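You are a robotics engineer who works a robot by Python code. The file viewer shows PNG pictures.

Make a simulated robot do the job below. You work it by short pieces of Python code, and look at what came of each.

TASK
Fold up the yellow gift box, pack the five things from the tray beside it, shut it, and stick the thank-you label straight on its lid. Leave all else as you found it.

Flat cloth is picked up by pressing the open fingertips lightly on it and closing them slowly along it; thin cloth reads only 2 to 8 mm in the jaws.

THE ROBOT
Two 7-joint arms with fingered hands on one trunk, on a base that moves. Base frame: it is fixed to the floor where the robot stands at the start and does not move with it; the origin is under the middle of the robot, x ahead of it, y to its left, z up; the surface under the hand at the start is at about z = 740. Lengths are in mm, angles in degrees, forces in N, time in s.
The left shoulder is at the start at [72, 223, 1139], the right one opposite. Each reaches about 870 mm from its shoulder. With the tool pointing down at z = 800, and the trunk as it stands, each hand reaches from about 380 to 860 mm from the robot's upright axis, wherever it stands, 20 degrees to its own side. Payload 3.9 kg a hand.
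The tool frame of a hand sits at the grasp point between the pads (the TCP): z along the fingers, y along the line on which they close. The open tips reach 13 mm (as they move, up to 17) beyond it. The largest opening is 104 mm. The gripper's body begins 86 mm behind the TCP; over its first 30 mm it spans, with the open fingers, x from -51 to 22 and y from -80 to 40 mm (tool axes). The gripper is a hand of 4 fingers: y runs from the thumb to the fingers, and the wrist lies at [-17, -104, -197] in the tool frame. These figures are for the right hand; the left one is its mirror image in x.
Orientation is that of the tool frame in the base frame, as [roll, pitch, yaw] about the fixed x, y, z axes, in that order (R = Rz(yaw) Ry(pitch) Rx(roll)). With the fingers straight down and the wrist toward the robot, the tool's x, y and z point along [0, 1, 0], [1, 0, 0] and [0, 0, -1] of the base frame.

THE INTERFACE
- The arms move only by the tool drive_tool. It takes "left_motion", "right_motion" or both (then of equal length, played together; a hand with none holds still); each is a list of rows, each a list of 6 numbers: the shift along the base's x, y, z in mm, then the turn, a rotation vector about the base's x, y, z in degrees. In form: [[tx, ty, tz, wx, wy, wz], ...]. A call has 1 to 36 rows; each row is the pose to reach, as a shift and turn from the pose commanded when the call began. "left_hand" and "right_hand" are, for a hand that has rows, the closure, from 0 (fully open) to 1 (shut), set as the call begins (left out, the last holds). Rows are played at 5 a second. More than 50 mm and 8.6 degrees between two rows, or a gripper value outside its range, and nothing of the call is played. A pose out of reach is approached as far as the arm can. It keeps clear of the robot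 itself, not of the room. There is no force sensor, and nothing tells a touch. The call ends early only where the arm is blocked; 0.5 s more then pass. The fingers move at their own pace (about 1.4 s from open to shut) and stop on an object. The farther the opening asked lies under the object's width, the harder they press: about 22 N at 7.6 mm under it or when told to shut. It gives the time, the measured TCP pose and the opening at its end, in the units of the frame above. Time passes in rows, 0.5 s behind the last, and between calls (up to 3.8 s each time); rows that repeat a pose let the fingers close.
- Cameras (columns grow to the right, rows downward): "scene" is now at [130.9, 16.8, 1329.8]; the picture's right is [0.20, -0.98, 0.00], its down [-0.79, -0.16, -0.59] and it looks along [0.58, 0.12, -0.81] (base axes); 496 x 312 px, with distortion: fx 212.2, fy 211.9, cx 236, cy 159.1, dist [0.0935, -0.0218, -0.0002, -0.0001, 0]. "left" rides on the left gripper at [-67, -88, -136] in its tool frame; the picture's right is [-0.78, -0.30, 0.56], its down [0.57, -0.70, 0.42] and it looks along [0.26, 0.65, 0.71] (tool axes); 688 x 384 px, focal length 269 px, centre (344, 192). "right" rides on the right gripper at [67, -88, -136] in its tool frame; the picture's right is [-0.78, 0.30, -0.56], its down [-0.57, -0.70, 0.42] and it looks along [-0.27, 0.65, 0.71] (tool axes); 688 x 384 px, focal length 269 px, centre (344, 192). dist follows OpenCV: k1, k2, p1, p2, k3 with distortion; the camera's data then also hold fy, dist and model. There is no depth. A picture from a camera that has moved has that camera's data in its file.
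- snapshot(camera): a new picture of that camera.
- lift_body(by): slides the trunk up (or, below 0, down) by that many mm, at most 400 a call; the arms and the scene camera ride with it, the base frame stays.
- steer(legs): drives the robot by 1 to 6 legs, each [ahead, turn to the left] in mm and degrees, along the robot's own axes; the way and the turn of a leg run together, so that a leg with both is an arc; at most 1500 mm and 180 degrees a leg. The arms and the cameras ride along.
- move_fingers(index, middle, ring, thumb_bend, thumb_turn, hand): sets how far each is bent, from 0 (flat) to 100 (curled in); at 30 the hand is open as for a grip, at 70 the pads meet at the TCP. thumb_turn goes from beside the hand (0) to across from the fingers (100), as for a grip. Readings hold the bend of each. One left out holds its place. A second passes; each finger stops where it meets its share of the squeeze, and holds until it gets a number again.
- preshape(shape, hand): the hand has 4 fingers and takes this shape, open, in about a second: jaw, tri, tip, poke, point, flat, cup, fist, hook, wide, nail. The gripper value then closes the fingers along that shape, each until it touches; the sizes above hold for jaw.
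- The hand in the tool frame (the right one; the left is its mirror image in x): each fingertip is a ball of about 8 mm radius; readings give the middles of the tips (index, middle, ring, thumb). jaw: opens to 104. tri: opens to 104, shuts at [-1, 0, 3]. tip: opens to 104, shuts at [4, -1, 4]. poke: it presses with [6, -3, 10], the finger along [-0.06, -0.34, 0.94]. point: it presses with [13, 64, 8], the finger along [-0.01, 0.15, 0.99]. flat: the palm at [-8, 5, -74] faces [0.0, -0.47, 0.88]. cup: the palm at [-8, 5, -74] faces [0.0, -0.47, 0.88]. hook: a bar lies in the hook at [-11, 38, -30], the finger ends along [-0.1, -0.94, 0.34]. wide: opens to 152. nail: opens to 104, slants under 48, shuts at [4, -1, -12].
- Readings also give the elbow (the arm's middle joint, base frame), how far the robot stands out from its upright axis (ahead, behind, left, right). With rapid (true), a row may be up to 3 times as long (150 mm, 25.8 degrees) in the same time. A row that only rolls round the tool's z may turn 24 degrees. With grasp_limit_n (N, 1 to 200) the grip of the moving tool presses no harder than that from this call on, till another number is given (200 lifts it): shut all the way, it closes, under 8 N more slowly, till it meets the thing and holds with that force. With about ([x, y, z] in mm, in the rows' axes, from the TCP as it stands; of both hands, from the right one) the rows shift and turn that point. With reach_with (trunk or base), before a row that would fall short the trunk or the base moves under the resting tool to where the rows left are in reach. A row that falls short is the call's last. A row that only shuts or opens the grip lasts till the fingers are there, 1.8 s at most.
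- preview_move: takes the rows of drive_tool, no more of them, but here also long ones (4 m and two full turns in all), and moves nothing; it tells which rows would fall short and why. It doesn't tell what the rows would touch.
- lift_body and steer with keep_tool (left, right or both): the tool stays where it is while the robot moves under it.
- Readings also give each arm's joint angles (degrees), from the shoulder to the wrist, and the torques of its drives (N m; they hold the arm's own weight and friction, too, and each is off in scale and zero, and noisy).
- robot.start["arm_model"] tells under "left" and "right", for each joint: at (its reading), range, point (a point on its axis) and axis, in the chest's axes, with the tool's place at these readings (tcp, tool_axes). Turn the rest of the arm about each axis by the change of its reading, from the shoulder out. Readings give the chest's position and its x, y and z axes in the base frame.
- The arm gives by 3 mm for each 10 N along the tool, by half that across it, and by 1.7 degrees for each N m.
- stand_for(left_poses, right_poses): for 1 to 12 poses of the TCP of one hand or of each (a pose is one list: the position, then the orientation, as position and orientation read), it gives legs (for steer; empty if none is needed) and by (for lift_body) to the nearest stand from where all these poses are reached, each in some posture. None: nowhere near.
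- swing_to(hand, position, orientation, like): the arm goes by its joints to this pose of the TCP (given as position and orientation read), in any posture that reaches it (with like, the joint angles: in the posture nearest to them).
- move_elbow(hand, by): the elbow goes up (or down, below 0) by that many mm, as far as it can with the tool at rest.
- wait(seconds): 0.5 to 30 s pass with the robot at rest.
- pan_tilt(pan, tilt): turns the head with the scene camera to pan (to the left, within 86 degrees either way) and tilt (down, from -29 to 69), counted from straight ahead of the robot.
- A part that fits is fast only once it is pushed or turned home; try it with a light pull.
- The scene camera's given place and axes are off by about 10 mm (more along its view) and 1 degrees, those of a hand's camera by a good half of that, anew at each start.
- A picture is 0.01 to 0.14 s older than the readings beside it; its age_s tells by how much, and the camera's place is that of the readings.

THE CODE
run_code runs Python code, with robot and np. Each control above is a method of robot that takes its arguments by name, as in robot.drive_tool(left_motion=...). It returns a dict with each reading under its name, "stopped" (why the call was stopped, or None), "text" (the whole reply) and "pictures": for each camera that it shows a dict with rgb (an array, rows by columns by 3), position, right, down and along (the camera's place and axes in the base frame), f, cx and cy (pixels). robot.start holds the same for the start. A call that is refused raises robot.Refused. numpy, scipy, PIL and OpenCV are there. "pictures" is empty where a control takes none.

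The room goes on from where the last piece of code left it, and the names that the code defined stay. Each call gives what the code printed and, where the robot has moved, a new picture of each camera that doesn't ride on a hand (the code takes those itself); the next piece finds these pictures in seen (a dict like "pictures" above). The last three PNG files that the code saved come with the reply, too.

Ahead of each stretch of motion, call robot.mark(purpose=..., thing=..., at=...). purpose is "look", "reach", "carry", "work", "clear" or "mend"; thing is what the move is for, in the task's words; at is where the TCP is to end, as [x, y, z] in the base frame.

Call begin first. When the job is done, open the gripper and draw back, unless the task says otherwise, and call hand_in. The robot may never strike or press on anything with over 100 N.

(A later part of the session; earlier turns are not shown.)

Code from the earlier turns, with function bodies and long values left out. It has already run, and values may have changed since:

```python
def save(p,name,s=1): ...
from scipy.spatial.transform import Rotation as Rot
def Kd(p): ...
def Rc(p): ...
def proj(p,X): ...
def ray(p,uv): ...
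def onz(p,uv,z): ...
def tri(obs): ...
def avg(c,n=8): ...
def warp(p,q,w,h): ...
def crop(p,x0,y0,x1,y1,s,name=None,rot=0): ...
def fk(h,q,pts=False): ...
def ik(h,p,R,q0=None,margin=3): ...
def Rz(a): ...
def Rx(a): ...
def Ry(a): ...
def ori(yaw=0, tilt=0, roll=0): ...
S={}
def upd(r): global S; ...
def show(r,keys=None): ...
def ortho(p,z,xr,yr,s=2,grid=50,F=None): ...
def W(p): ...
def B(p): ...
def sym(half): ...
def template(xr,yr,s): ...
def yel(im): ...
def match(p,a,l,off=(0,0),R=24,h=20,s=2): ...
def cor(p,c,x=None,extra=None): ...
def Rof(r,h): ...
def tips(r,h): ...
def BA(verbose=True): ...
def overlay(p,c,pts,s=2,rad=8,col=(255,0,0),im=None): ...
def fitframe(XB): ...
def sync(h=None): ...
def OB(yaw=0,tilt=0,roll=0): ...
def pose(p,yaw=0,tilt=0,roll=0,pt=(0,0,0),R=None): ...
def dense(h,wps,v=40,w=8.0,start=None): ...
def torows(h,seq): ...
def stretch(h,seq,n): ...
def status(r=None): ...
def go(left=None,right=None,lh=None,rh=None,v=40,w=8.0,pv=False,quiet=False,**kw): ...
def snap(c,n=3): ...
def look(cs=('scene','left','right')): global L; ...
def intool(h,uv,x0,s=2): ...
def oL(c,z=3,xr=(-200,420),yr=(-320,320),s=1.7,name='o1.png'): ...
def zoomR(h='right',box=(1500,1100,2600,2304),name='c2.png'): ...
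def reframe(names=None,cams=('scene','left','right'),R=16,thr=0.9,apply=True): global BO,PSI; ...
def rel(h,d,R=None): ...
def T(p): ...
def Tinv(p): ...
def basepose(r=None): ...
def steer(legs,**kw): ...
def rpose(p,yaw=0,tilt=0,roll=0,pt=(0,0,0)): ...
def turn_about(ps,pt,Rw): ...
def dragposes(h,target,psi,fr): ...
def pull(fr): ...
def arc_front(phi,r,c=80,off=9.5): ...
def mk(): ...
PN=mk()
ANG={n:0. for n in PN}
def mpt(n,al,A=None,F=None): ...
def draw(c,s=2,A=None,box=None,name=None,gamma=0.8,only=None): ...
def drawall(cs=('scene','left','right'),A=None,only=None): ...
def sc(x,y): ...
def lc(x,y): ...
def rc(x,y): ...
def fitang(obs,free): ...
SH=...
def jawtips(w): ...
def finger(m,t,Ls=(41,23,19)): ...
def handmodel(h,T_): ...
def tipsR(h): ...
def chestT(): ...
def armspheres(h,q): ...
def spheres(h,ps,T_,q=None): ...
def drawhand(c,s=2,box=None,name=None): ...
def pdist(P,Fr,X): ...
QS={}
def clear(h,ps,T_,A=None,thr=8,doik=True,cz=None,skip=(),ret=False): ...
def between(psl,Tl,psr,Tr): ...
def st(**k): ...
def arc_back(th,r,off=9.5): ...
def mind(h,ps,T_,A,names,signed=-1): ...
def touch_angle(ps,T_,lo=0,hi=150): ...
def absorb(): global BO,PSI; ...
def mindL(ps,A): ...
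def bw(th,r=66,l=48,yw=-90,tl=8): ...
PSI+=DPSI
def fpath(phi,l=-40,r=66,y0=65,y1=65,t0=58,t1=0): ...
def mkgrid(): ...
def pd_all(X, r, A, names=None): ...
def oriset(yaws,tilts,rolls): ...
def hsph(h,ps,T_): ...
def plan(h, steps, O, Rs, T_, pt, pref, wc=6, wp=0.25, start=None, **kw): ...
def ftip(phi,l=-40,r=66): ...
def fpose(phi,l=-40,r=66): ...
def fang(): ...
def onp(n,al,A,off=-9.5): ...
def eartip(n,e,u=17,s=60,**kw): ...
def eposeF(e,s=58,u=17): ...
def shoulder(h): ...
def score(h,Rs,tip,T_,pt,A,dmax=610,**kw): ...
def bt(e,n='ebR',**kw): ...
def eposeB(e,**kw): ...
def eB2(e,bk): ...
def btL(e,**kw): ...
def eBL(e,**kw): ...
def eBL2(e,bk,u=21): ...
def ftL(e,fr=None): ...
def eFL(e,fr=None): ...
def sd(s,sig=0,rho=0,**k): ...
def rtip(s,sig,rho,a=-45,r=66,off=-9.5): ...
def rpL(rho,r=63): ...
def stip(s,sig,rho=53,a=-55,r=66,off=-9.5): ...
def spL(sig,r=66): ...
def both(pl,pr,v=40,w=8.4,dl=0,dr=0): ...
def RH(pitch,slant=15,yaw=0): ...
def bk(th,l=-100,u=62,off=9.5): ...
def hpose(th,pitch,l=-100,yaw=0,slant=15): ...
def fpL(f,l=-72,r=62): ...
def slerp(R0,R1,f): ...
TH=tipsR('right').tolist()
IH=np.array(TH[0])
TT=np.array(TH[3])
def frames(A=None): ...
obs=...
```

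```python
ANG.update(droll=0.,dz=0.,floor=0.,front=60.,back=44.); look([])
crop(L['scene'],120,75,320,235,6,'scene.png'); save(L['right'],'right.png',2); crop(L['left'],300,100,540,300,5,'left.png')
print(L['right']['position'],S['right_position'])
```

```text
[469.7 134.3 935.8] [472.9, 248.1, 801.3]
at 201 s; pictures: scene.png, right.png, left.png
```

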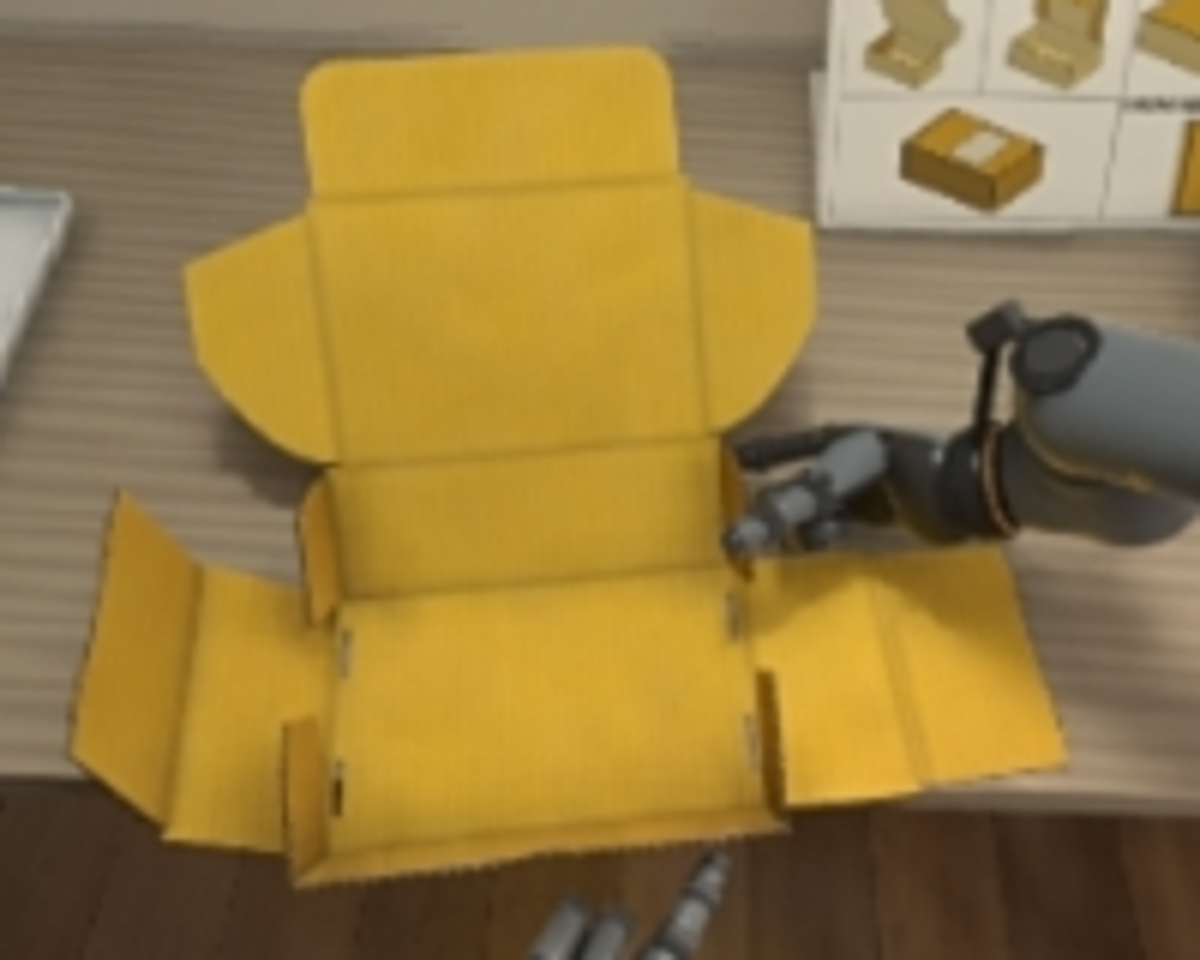

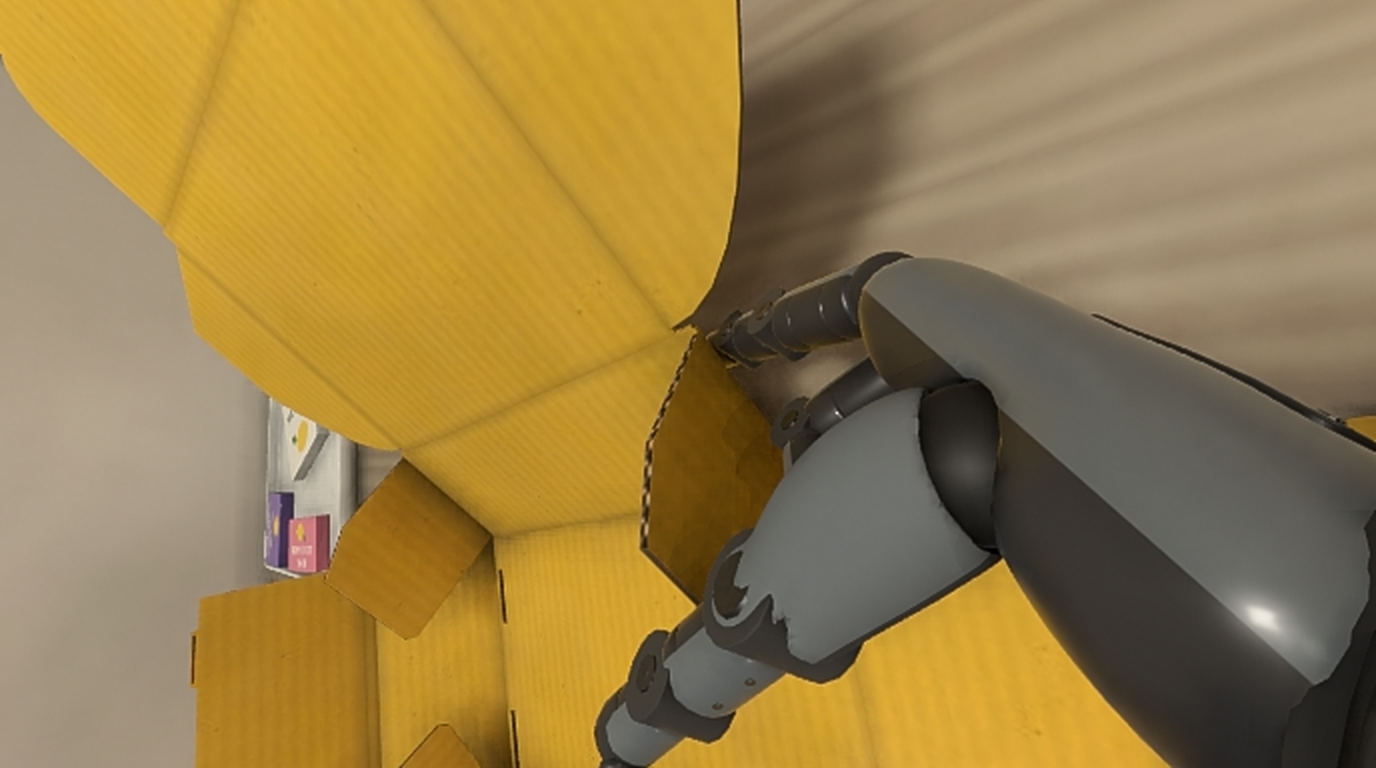

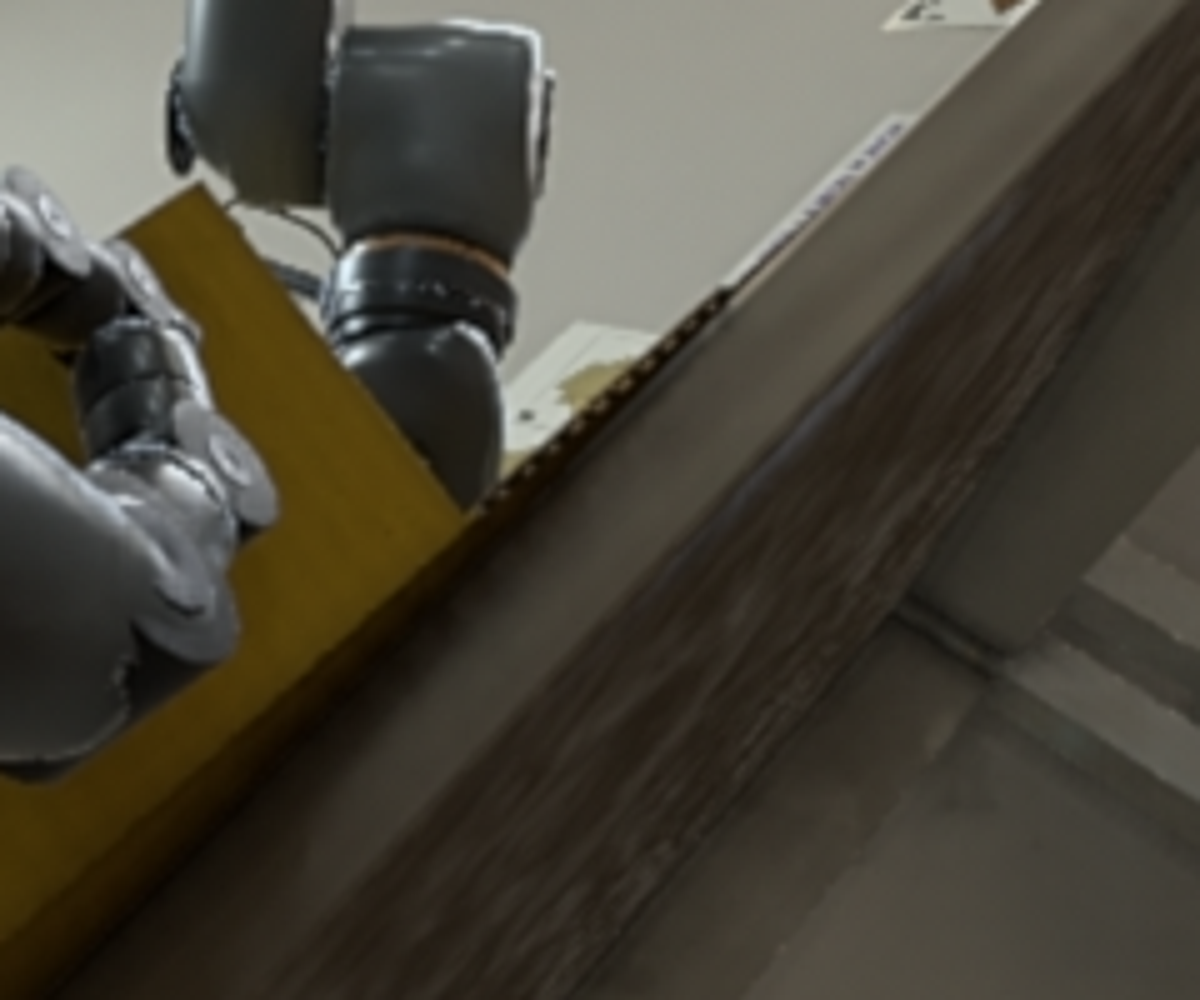

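```python
s6=lambda x,y:('scene',(120+x/6,75+y/6)); l5=lambda x,y:('left',(300+x/5,100+y/5))
obs=[(s6(1066,767),'roR',(-73,-286)),(s6(1000,546),'roR',(73,-286)),(s6(184,270),'dustL',(281,179)),(s6(811,221),'dustR',(281,-179)),(s6(69,757),'roL',(-73,286)),(s6(121,487),'roL',(73,286)),(s6(163,838),'sideL',(-79,201)),(s6(294,887),'front',(-158,118)),(s6(790,830),'front',(-158,-118)),(s6(921,791),'sideR',(-79,-201)),
(rc(672,330),'lid',(158,-108.5)),(rc(494,537),'floor',(79,119)),(rc(643,548),'ebR',(141,-191)),(rc(161,226),'lid',(312,108.5)),(rc(742,100),'dustR',(226,-179)),(rc(500,570),'floor',(57,114)),(rc(505,622),'floor',(25,114)),(rc(513,711),'floor',(-25,114)),(rc(403,457),'back',(158,118)),
(l5(203,181),'front',(-158,-118)),(l5(467,520),'floor',(-79,-119)),(l5(728,288),'sideR',(-79,-201))]
fitang(obs,['front','back','lid','ebR','sideL','da','dl','dpsi'])
A0=dict(ANG)
fitang(obs,['front','back','lid','ebR','sideL','floor','da','dl','dpsi','droll','dz'])
```

```text
{'front': 59.7, 'back': 39.3, 'lid': 9.4, 'ebR': 85.8, 'sideL': 49.1, 'da': -10.6, 'dl': 8.1, 'dpsi': -0.8} res px [ -2.4   4.5  -1.8   3.9  -2.1   0.6  -1.9   3.2  -0.2  -0.3   0.8  -1.
  -2.6   0.4  -6.8   3.3  -4.5   4.4  -3.6   4.3   5.8  13.2  -0.2   2.4
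  -0.1  -0.4   0.8  12.9  -1.2 -22.7   0.1   2.9  -0.5   2.7  -1.4   0.4
   4.8  -1.5 -12.1  -1.9  -7.6   0.7  -5.3  -2.1]
{'front': 57.0, 'back': 43.4, 'lid': 5.3, 'ebR': 91.9, 'sideL': 47.8, 'floor': 1.0, 'da': -8.3, 'dl': 9.7, 'dpsi': 0.1, 'droll': 1.5, 'dz': -4.7} res px [ -3.7   3.7  -3.6   4.2  -2.7   0.7  -2.6   4.1  -0.2  -1.3   0.3  -1.2
  -2.7  -0.   -6.    3.7  -4.    4.4  -4.3   3.6   7.1  13.1  -0.2   2.
  -0.   -0.1   1.7  13.4   3.4 -18.4   0.    2.4  -0.8   2.1  -2.   -0.
   2.9   0.7  -5.4   2.   -3.9   6.8  -0.6   5.5]
at 201 s; pictures: none, as the robot has not moved
```

```python
ob2=[o_ for i,o_ in enumerate(obs) if i!=14]
ANG.update(droll=0.,dz=0.,floor=0.,lid=0.)
fitang(ob2,['front','back','ebR','sideL','da','dl','dpsi']); A0=dict(ANG)
fitang(ob2,['front','back','ebR','sideL','floor','da','dl','dpsi','droll','dz'])
drawall(['right'])
```

```text
{'front': 59.2, 'back': 45.5, 'ebR': 91.6, 'sideL': 43.8, 'da': -2.7, 'dl': -1.2, 'dpsi': 0.7} res px [-0.4 -0.3 -0.9  0.2 -1.2 -0.2 -1.5  0.4  0.  -0.2 -0.5 -0.3  0.3 -0.2
 -1.9  1.3 -0.8  0.5 -1.   0.1  4.6  3.1  2.3 -1.5 -0.2 -1.9  1.1  6.4
  2.9 -1.1  2.8 -1.   2.6 -2.7  1.5 -1.2 -0.9  0.6 -0.5  0.3 -2.1  1.4]
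{'front': 63.0, 'back': 41.9, 'ebR': 88.1, 'sideL': 44.5, 'floor': -2.1, 'da': -4.0, 'dl': -2.5, 'dpsi': 0.5, 'droll': 0.1, 'dz': 5.8} res px [ 0.1  0.4 -0.1 -0.  -0.6 -1.4 -0.8 -0.4  0.6  1.4 -0.3 -0.2  0.7  0.4
 -1.7  0.6 -0.5  0.2 -0.6  0.7  2.6  2.  -1.1 -0.4 -0.3 -2.  -0.9  1.6
 -0.   0.3  0.6  0.5  1.7 -1.3 -1.8 -1.8 -1.  -0.1  0.4 -1.2 -1.  -0.3]
at 201 s; pictures: right.png
```

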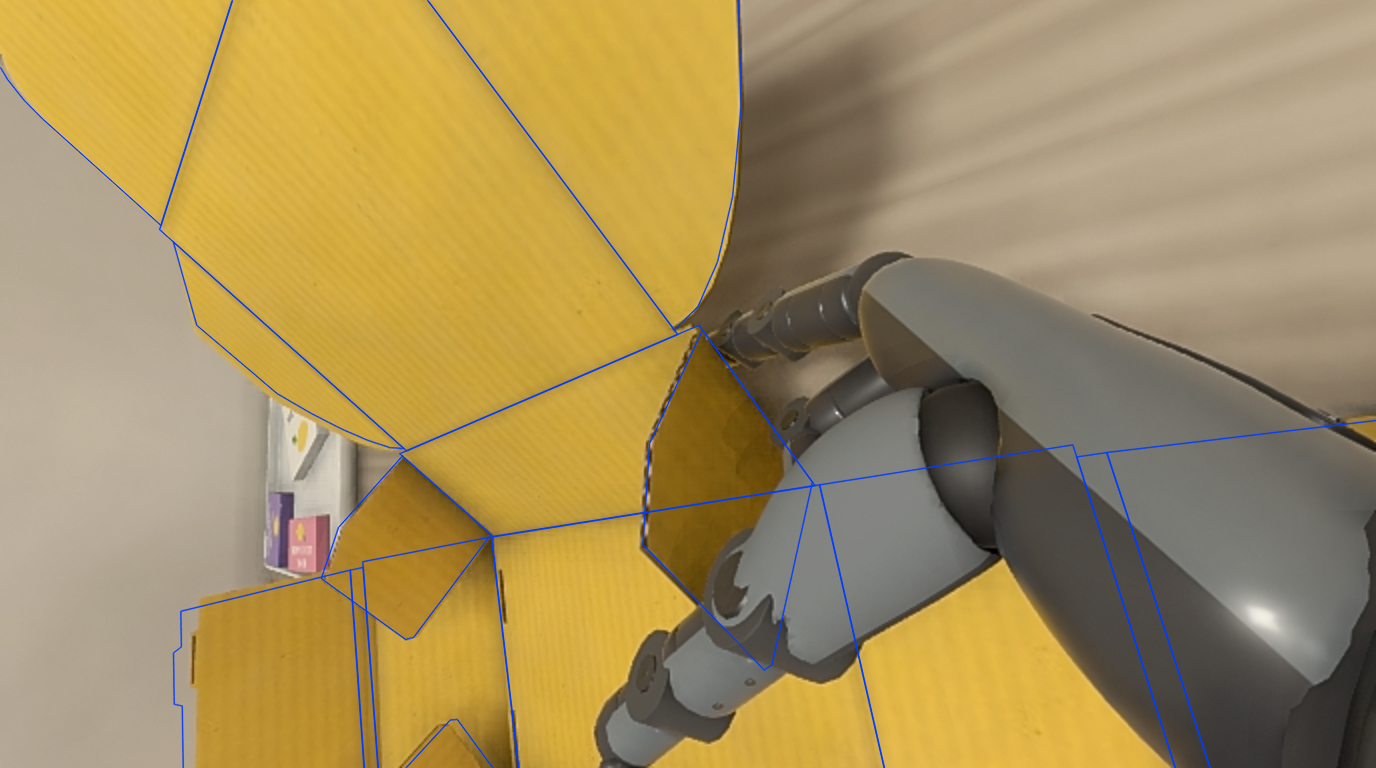

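```python
ANG.update(A0); absorb(); sync()
QS.clear()
pR=[hpose(35,39,-102)]+[hpose(th,p_,-101) for th,p_ in((46,36),(55,33),(64,30),(72,28),(80,26),(86,25))]
pL=[fpL(f,-78) for f in(54,60,66,72,78,83,88)]
for a_,b_,th,f in zip(pL,pR,(45,46,55,64,72,80,86),(60,60,66,72,78,83,88)):
    A=st(back=th,front=f); print(clear('left',a_,SH['point'],A),'|',clear('right',b_,TH,A,thr=6),between(a_,SH['point'],b_,TH))
r=go(left=pL,right=pR,pv=True)
if 'every row is in reach' in r['text']:
    robot.mark(purpose='work',thing='yellow gift box front and back walls',at=list(map(float,pR[-1][0])))
    go(left=pL,right=pR,v=40,w=8.5)
    ANG.update(back=86,front=88)
    look([]); drawall(['scene','left','right'])
```

```text
box T [334.9 421.  739. ] 8.1
ik0 el86 w-62 front-indexT:6 | ik0 el77 w-25  hands indexT/thumbT:149
ik0 el89 w-59 front-indexT:-0 | ik0 el81 w-22 back-indexM:-1 back-indexT:-1 ebR-indexM:-1 ebR-indexT:-1 hands indexT/thumbT:135
ik0 el92 w-56 front-indexT:-0 | ik0 el85 w-19 back-indexM:-0 back-indexT:-0 ebR-indexM:-0 ebR-indexT:-0 hands indexT/thumbT:120
ik0 el95 w-53 front-indexT:-0 | ik0 el88 w-17 back-indexT:-0 back-indexM:0 ebR-indexM:0 ebR-indexT:0 hands indexT/thumbT:105
ik0 el97 w-49 front-indexT:-0 | ik0 el91 w-15 back-indexT:-0 back-indexM:1 ebR-indexM:1 ebR-indexT:1 hands indexT/thumbT:90
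ik0 el99 w-47 front-indexT:-0 | ik0 el93 w-13 back-indexT:-0 back-indexM:1 ebR-indexM:1 ebR-indexT:1 hands indexT/thumbT:77
ik0 el100 w-44 front-indexT:-0 | ik0 el95 w-12 back-indexT:-0 back-indexM:2 ebR-indexM:2 ebR-indexT:2 hands indexT/thumbT:66
7 rows: every row is in reach
left fingertips at the last pose, as now bent (base frame): [[304.0, 286.0, 804.0], [258.0, 363.0, 779.0], [264.0, 380.0, 785.0], [273.0, 309.0, 786.0]]
right fingertips at the last pose, as now bent (base frame): [[490.0, 261.0, 800.0], [421.0, 201.0, 822.0], [411.0, 192.0, 808.0], [370.0, 260.0, 844.0]]
t 203.0 rows 7 chest z 1217.7
 left B=[-98.2 -36.5  16.1] err=[-0.6 -0.6  1.1] rot=[ 0.   0.2 -0.4] w=0.0 point bend=[28.0, 100.0, 100.0, 100.0, 86.0]
   q=[-37.0, 3.0, -12.2, 100.7, 135.3, -43.5, -161.2] tq=[-1.0, -0.8, 0.03, 8.12, 1.51, -0.97, -0.07]
   tipsB=[[-92.5, -79.6, 64.8], [-139.3, -2.9, 38.9], [-133.1, 15.1, 45.1], [-124.1, -56.4, 47.0]]
 right B=[  32.3 -105.5   77.2] err=[ 1.7  0.1 -1.6] rot=[-0.4  0.1 -0.3] w=112.7 fingers bend=[27.0, 100.0, 100.0, 22.0, 97.0]
   q=[43.2, 52.2, -73.8, 94.9, 133.6, -11.6, 25.4] tq=[14.46, 3.58, 7.24, 2.51, -0.07, 0.22, -0.24]
   tipsB=[[94.3, -101.5, 62.1], [28.0, -162.4, 83.5], [17.3, -172.3, 69.7], [-26.0, -104.7, 105.5]]
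at 203 s; pictures: scene, scene.png, left.png, right.png
```

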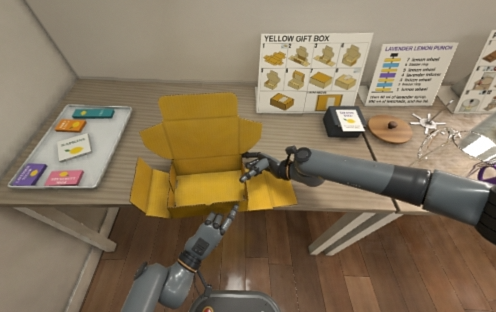

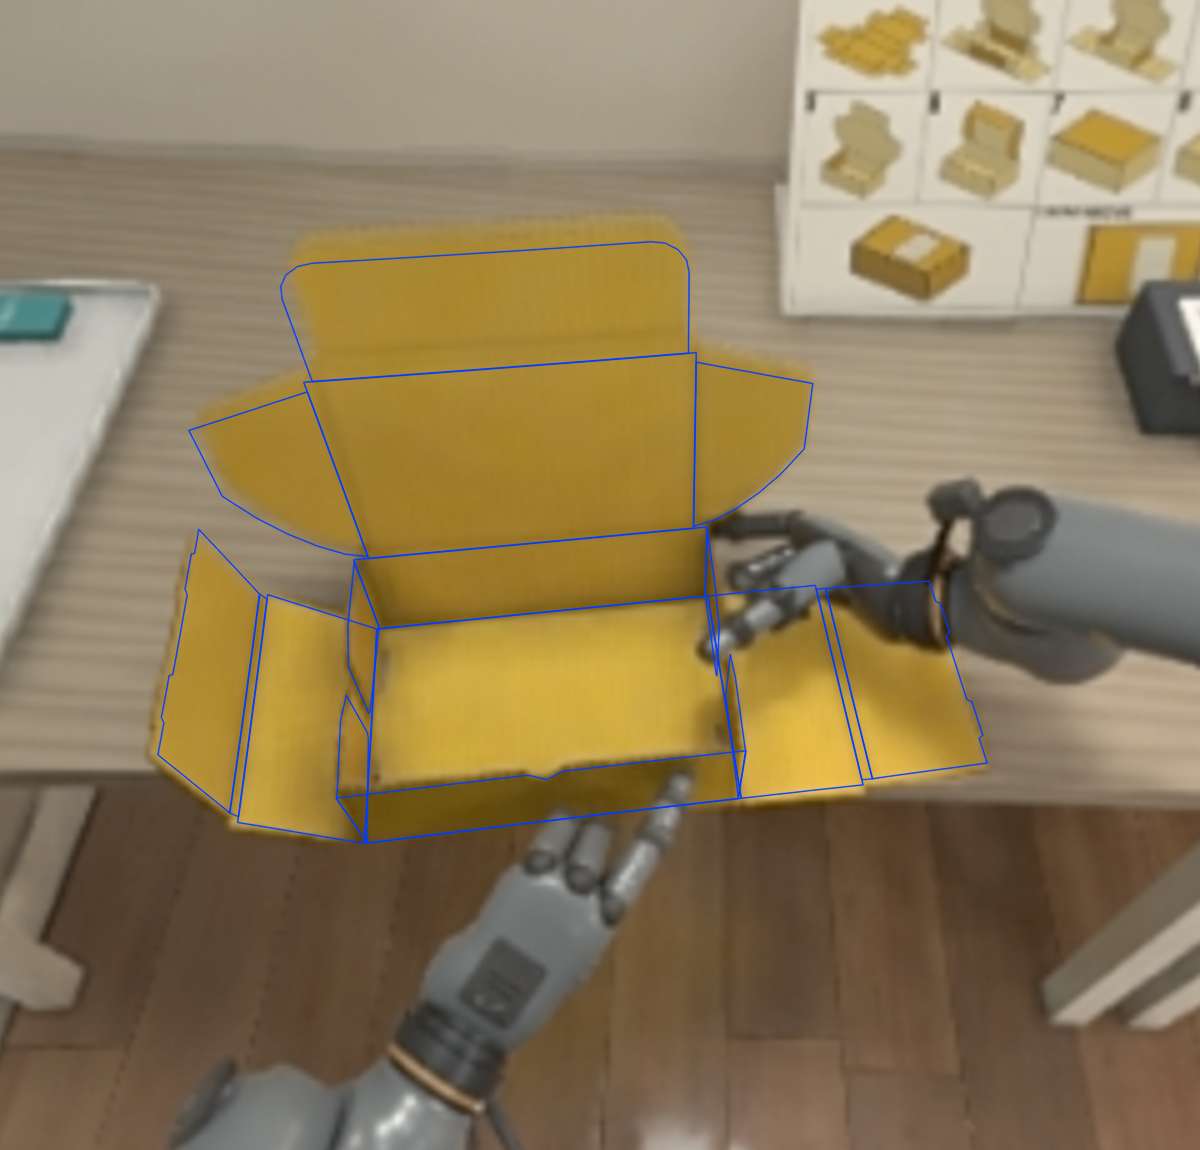

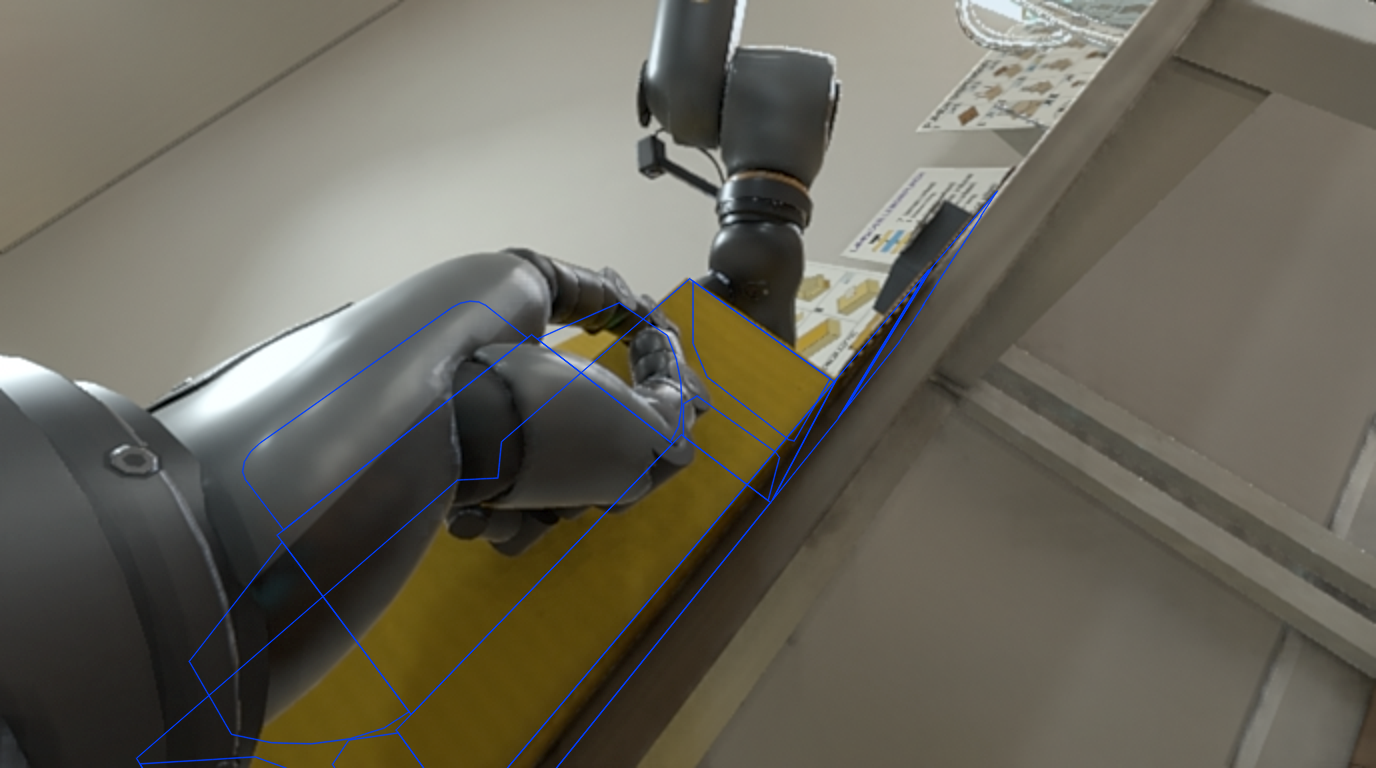

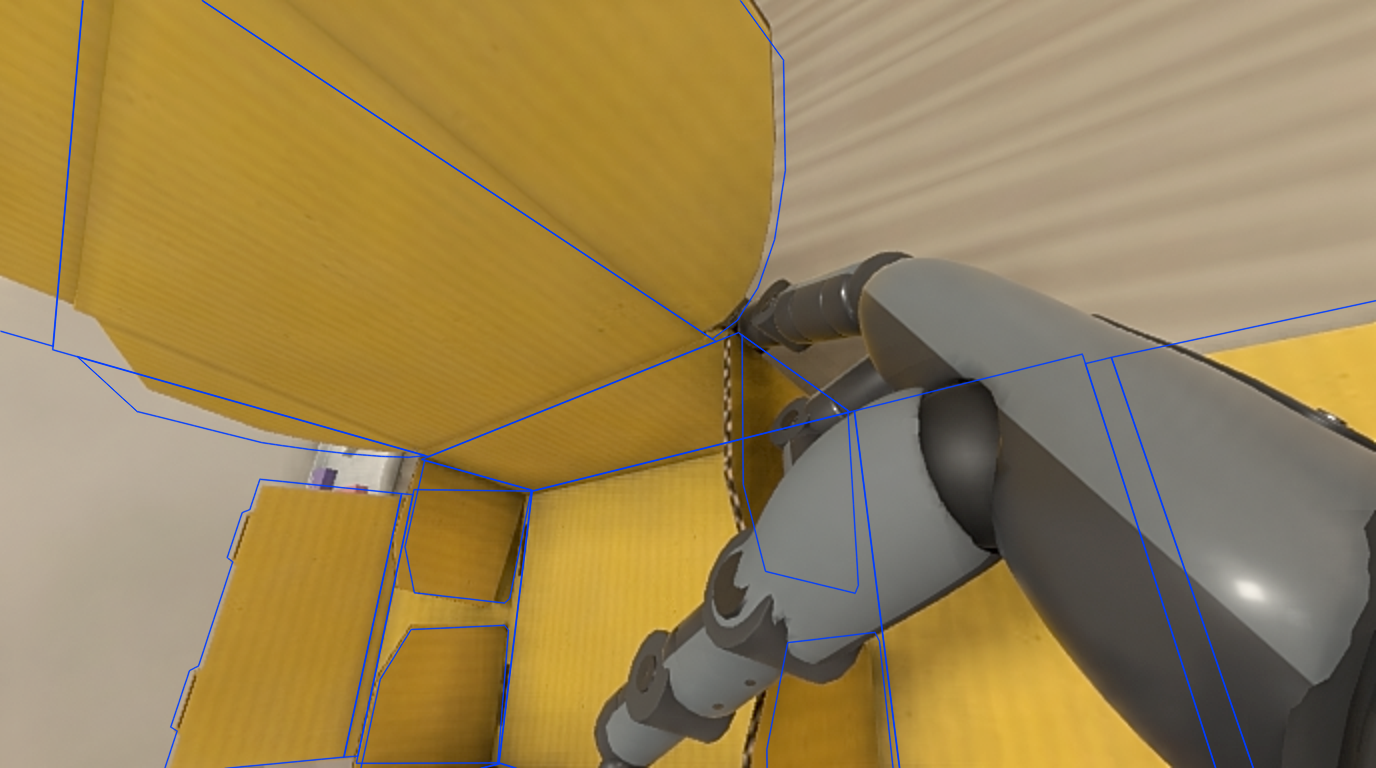

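```python
look([])
obs=[(sc(986,768),'roR',(-73,-286)),(sc(195,415),'dustL',(281,179)),(sc(812,363),'dustR',(281,-179)),(sc(148,758),'roL',(-73,286)),(sc(229,828),'sideL',(-79,201)),(sc(862,793),'sideR',(-79,-201)),(sc(335,797),'front',(-158,118)),
(rc(708,333),'lid',(158,-108.5)),(rc(74,305),'lid',(312,108.5)),(rc(772,37),'dustR',(226,-179)),(rc(529,495),'floor',(79,119)),(rc(262,486),'roL',(73,286)),(rc(399,587),'ebL',(141,191)),(rc(411,625),'efL',(-141,191)),(lc(689,280),'front',(-158,-118)),(lc(828,379),'floor',(-79,-119))]
fitang(obs,['front','back','lid','sideL','ebL','efL','da','dl','dpsi']); absorb(); drawall(['right']); status()
```

```text
{'front': 89.8, 'back': 82.2, 'lid': -1.8, 'sideL': 41.6, 'ebL': 82.1, 'efL': 86.2, 'da': -1.6, 'dl': 2.4, 'dpsi': -0.0} res px [-0.4 -0.5 -1.1 -0.6 -1.7  0.8 -1.   0.6  0.2 -0.2 -0.5 -1.1 -0.8 -0.1
  1.7  0.8  4.   3.9  0.6 -0.5  0.7 -0.9 -0.4 -1.1  0.3 -0.8  0.2  1.5
 -1.7  1.3  2.5  1.1]
box T [333.  423.1 739. ] 8.1
 left B=[-96.6 -39.   16.1] err=[-0.6 -0.6  1.1] rot=[ 0.   0.2 -0.4] w=0.0 point bend=[28.0, 100.0, 100.0, 100.0, 86.0]
   q=[-37.0, 3.0, -12.2, 100.7, 135.3, -43.5, -161.2] tq=[-1.0, -0.8, 0.03, 8.12, 1.51, -0.97, -0.07]
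   tipsB=[[-90.8, -82.1, 64.8], [-137.7, -5.3, 38.9], [-131.6, 12.6, 45.1], [-122.5, -58.8, 47.0]]
 right B=[  34.  -107.8   77.2] err=[ 1.7  0.1 -1.6] rot=[-0.4  0.1 -0.3] w=112.7 fingers bend=[27.0, 100.0, 100.0, 22.0, 97.0]
   q=[43.2, 52.2, -73.8, 94.9, 133.6, -11.6, 25.4] tq=[14.46, 3.58, 7.24, 2.51, -0.07, 0.22, -0.24]
   tipsB=[[95.9, -103.8, 62.1], [29.8, -164.8, 83.5], [19.0, -174.7, 69.7], [-24.3, -107.1, 105.5]]
at 203 s; pictures: right.png
```

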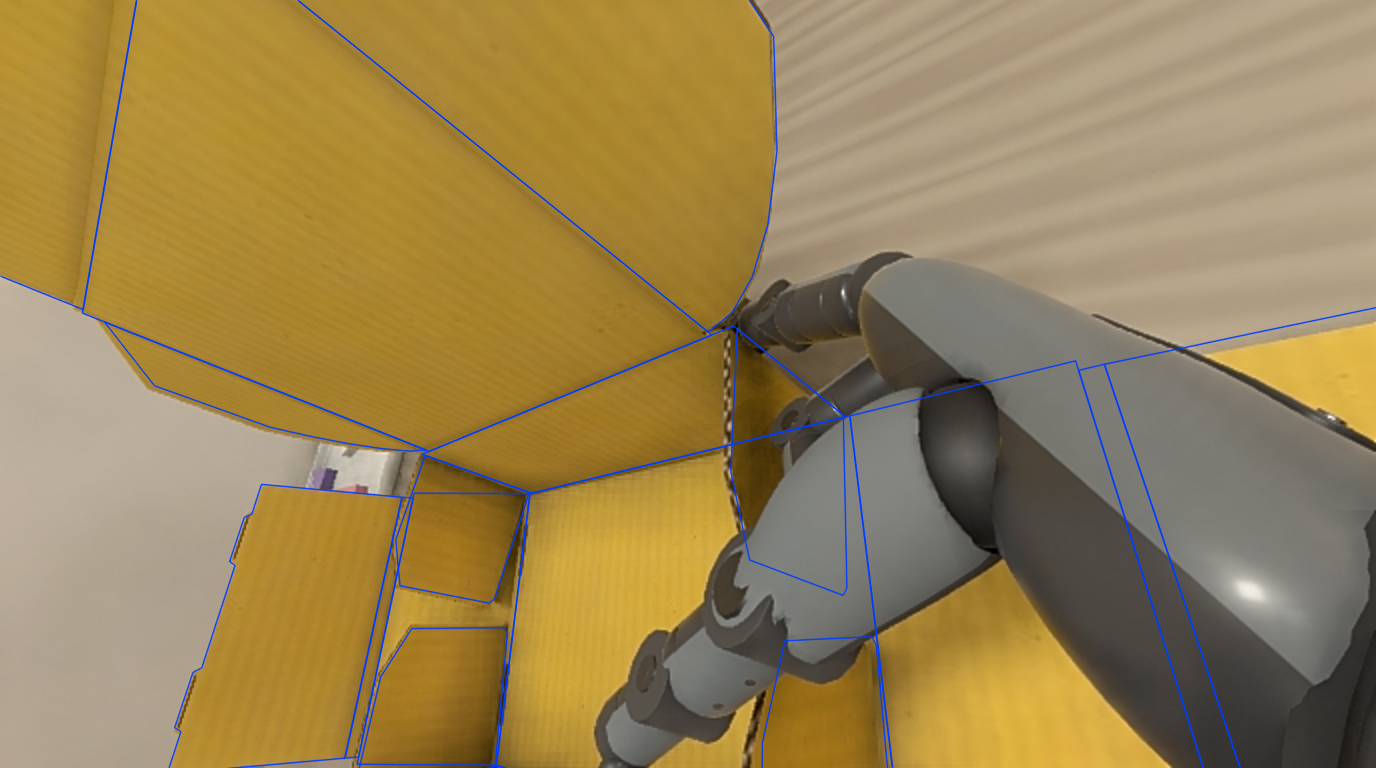

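```python
def hp2(pitch,a=89,slant=10,l=-101,z=63): return pose((a,l,z),R=Rz(PSI)@RH(pitch,slant),pt=IH)
for pt_ in(20,16,13,11): p=hp2(pt_); print(pt_,B(p[0]+p[1]@TT).round(1),clear('right',p,TH,st(back=88),thr=8))
robot.mark(purpose='work',thing='yellow gift box right front ear',at=list(map(float,hp2(12)[0])))
go(right=[hp2(20),hp2(15.5),hp2(12)],v=40,w=8)
ANG['back']=87.5
look([]); drawall(['scene','left','right'])
```

```text
20 [ -35.7 -104.2   96.4] ik0 el93 w-16 back-indexT:-2 back-indexM:-1 ebR-indexM:-1 ebR-indexT:-1
16 [ -37.7 -104.2   87.6] ik0 el92 w-18 back-indexT:-2 back-indexM:-2 efR-thumbP:2 efR-thumbT:2 ebR-indexM:-2 ebR-indexT:-2
13 [ -38.8 -104.2   80.9] ik0 el90 w-20 back-indexT:-2 back-indexM:-2 efR-thumbP:-4 efR-thumbT:-4 ebR-indexM:-2 ebR-indexT:-2
11 [ -39.4 -104.2   76.4] ik0 el89 w-21 back-indexT:-2 back-indexM:-2 efR-thumbP:-8 efR-thumbT:-8 ebR-indexM:-2 ebR-indexT:-2
t 204.6 rows 3 chest z 1218.3
 left B=[-96.7 -38.3  17.5] err=[-0.7  0.1  2.5] rot=[-0.1  0.  -0.3] w=0.0 point bend=[30.0, 100.0, 100.0, 100.0, 86.0]
   q=[-37.0, 3.0, -12.1, 100.5, 135.3, -43.9, -161.4] tq=[0.2, -0.77, -0.27, 7.98, 1.57, -0.83, -0.08]
   tipsB=[[-89.7, -81.5, 64.4], [-137.9, -4.7, 40.1], [-131.9, 13.3, 46.3], [-122.6, -58.1, 48.4]]
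 right B=[  25.3 -103.3   64.6] err=[1.2 1.2 0.3] rot=[ 0.   0.3 -0. ] w=118.2 fingers bend=[22.0, 100.0, 100.0, 20.0, 95.0]
   q=[21.1, 42.0, -49.4, 89.4, 133.3, -20.5, 0.0] tq=[10.4, 3.84, 3.51, 3.47, -0.18, -0.16, -0.55]
   tipsB=[[95.2, -103.4, 63.0], [19.0, -160.4, 64.6], [11.5, -168.7, 47.9], [-36.5, -102.5, 81.8]]
at 205 s; pictures: scene, scene.png, left.png, right.png
```

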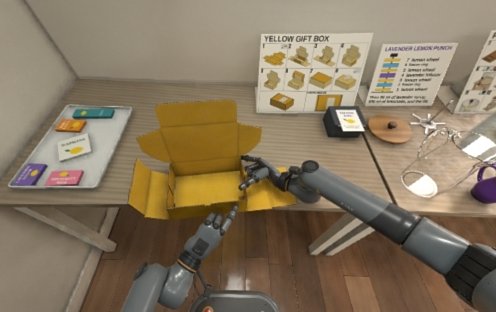

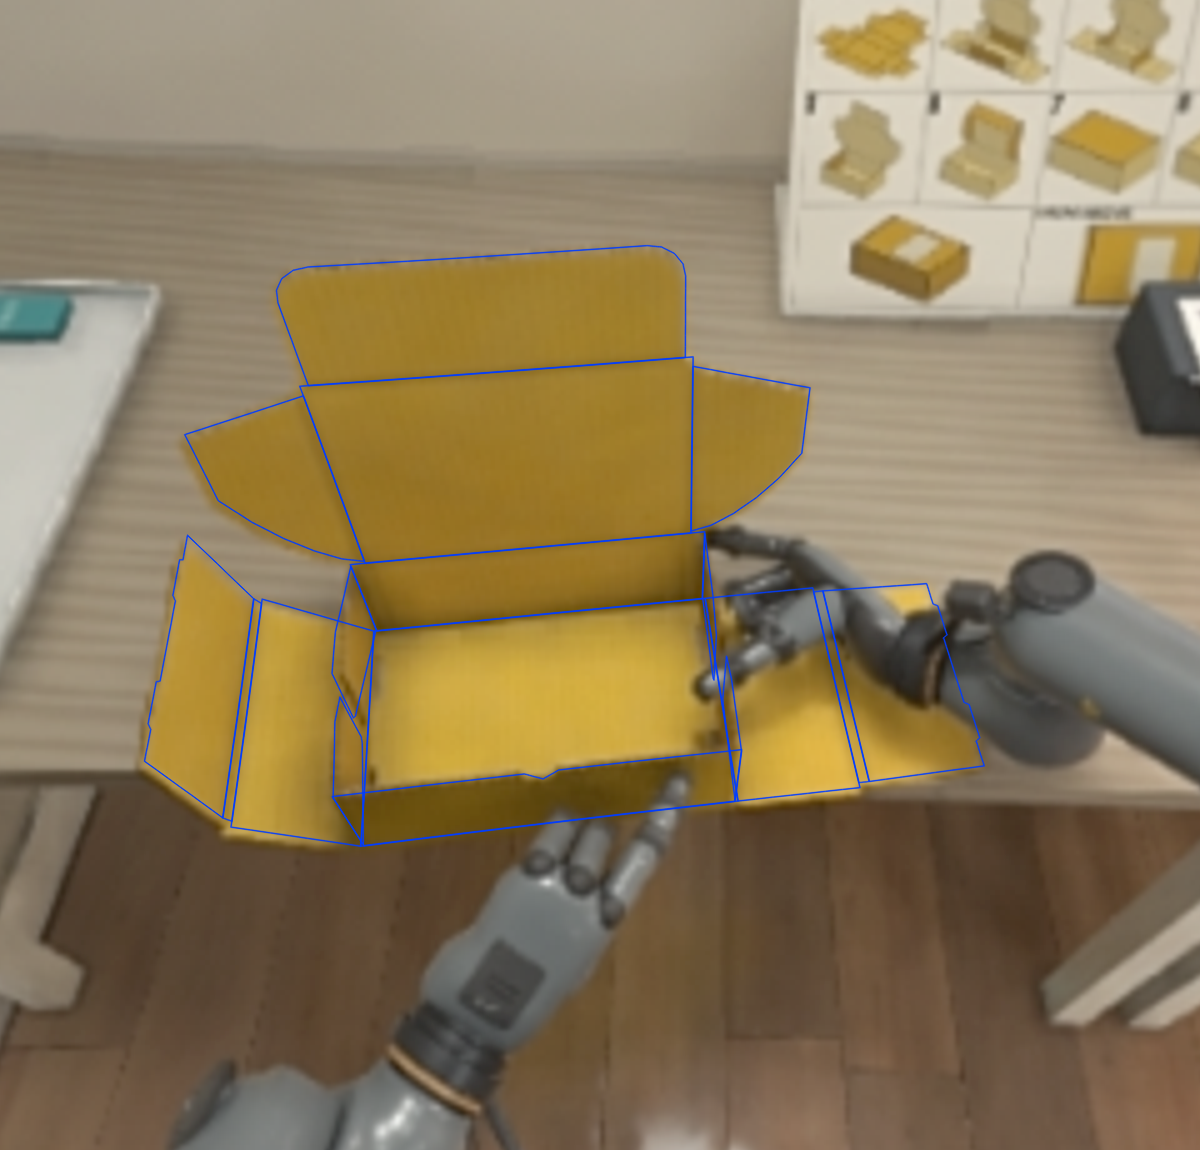

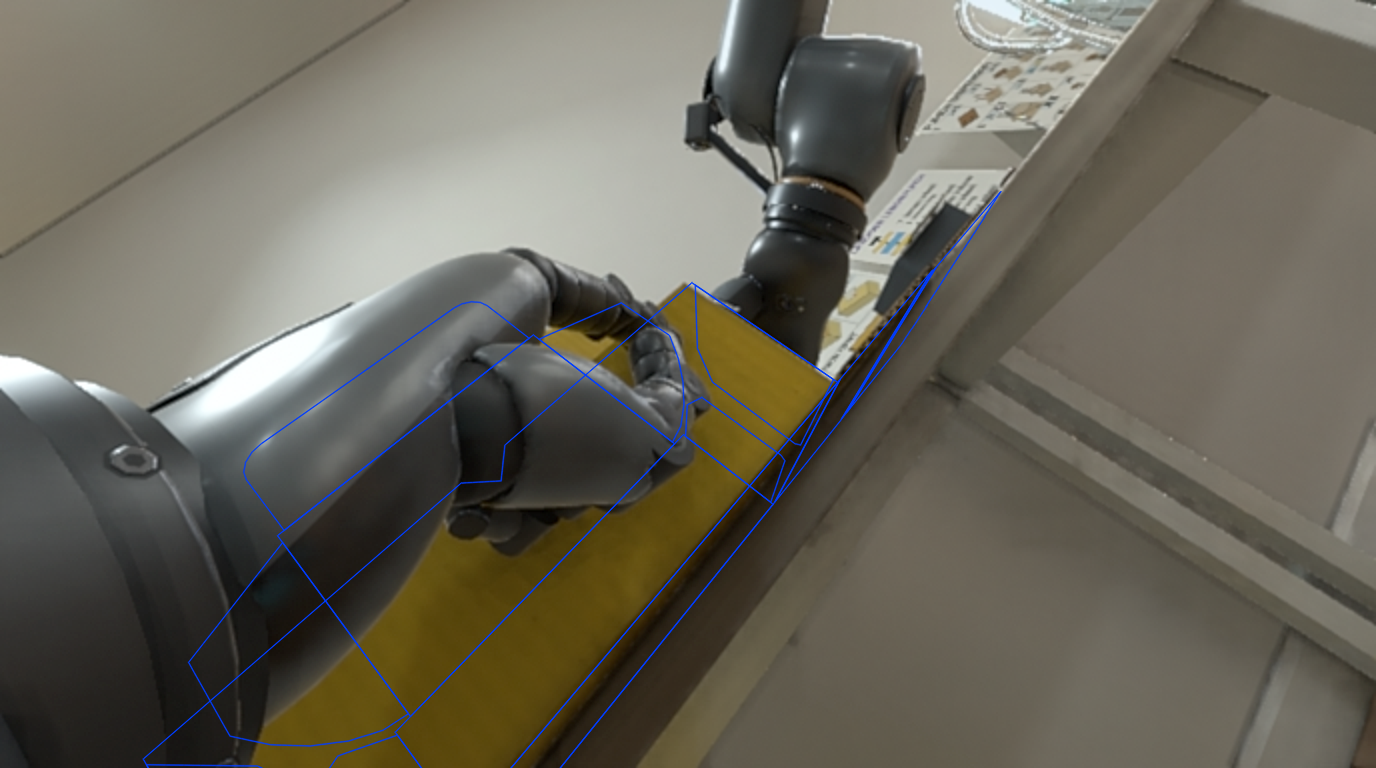

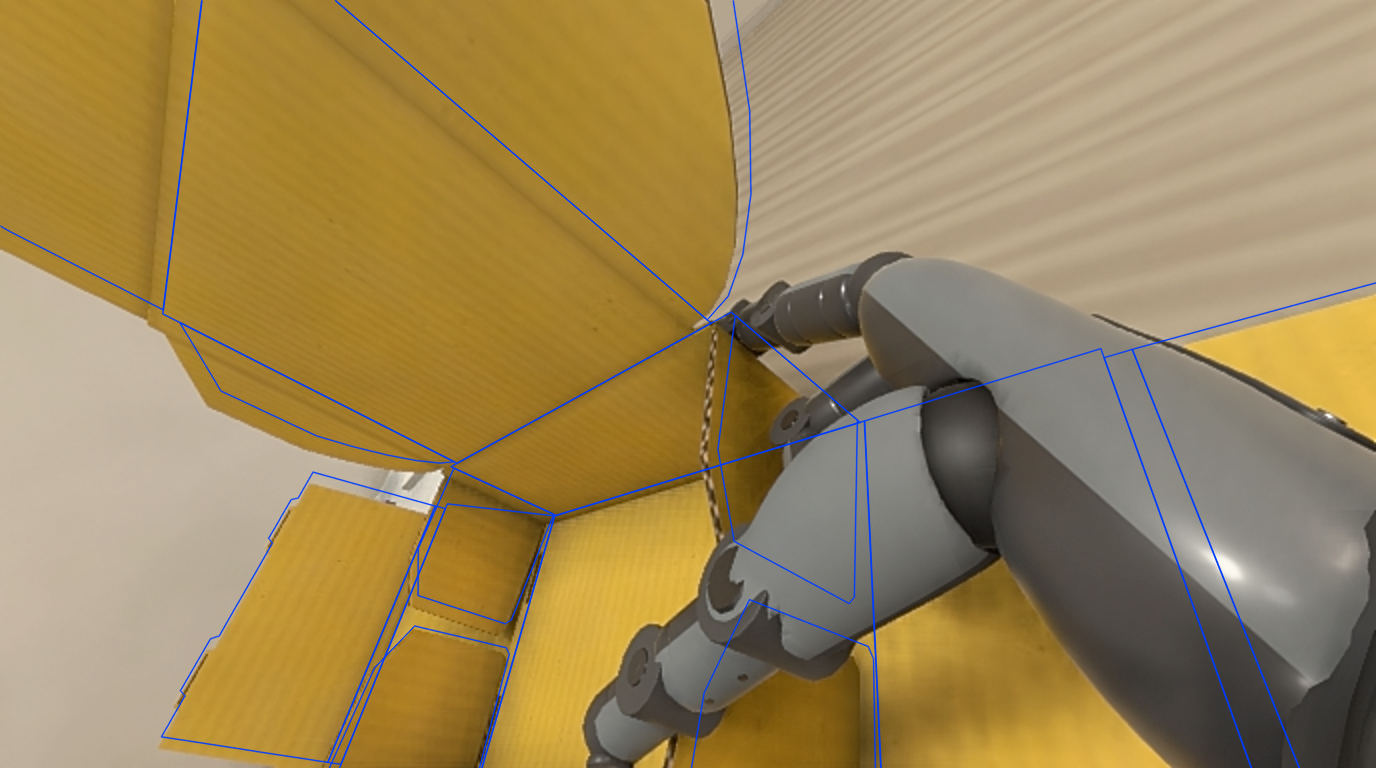

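```python
obs=[(sc(986,768),'roR',(-73,-286)),(sc(181,441),'dustL',(281,179)),(sc(806,392),'dustR',(281,-179)),(sc(140,765),'roL',(-73,286)),(sc(222,832),'sideL',(-79,201)),(sc(862,792),'sideR',(-79,-201)),(sc(332,801),'front',(-158,118)),
(rc(694,327),'lid',(158,-108.5)),(rc(147,323),'lid',(312,108.5)),(rc(208,404),'dustL',(281,179)),(rc(550,521),'floor',(79,119)),(rc(308,485),'roL',(73,286)),(rc(158,748),'roL',(-73,286)),(rc(409,604),'ebL',(141,191)),(rc(408,633),'efL',(-141,191)),(lc(685,285),'front',(-158,-118)),(lc(828,381),'floor',(-79,-119))]
fitang(obs,['front','back','lid','sideL','roL','ebL','efL','da','dl','dpsi']); absorb(); drawall(['right']); status()
crop(L['right'],160,220,300,384,6,'crop.png')
```

```text
{'front': 90.1, 'back': 87.2, 'lid': -0.2, 'sideL': 40.0, 'roL': 17.7, 'ebL': 79.6, 'efL': 84.9, 'da': -2.4, 'dl': 4.3, 'dpsi': 0.8} res px [-1.6 -0.9 -1.9  0.7 -1.  -0.2 -0.8  1.5 -0.   1.  -1.5 -1.  -1.3  0.4
  2.8  1.5  2.1  3.1  1.6 -0.2 -0.4  0.5  0.5 -1.7 -0.2  0.1  0.5 -1.
  0.1  0.3  1.   0.4  3.4  1.6]
box T [330. 427. 739.] 8.9
 left B=[-94.9 -41.2  17.5] err=[-0.7  0.1  2.5] rot=[-0.1  0.  -0.3] w=0.0 point bend=[30.0, 100.0, 100.0, 100.0, 86.0]
   q=[-37.0, 3.0, -12.1, 100.5, 135.3, -43.9, -161.4] tq=[0.2, -0.77, -0.27, 7.98, 1.57, -0.83, -0.08]
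   tipsB=[[-88.5, -84.5, 64.4], [-135.6, -7.1, 40.1], [-129.3, 10.8, 46.3], [-121.0, -60.7, 48.4]]
 right B=[  26.2 -108.    64.6] err=[1.3 1.2 0.3] rot=[ 0.   0.3 -0. ] w=118.2 fingers bend=[22.0, 100.0, 100.0, 20.0, 95.0]
   q=[21.1, 42.0, -49.4, 89.4, 133.3, -20.5, 0.0] tq=[10.4, 3.84, 3.51, 3.47, -0.18, -0.16, -0.55]
   tipsB=[[96.2, -109.1, 63.0], [19.1, -165.0, 64.6], [11.5, -173.2, 47.9], [-35.5, -106.3, 81.8]]
at 205 s; pictures: right.png, crop.png
```

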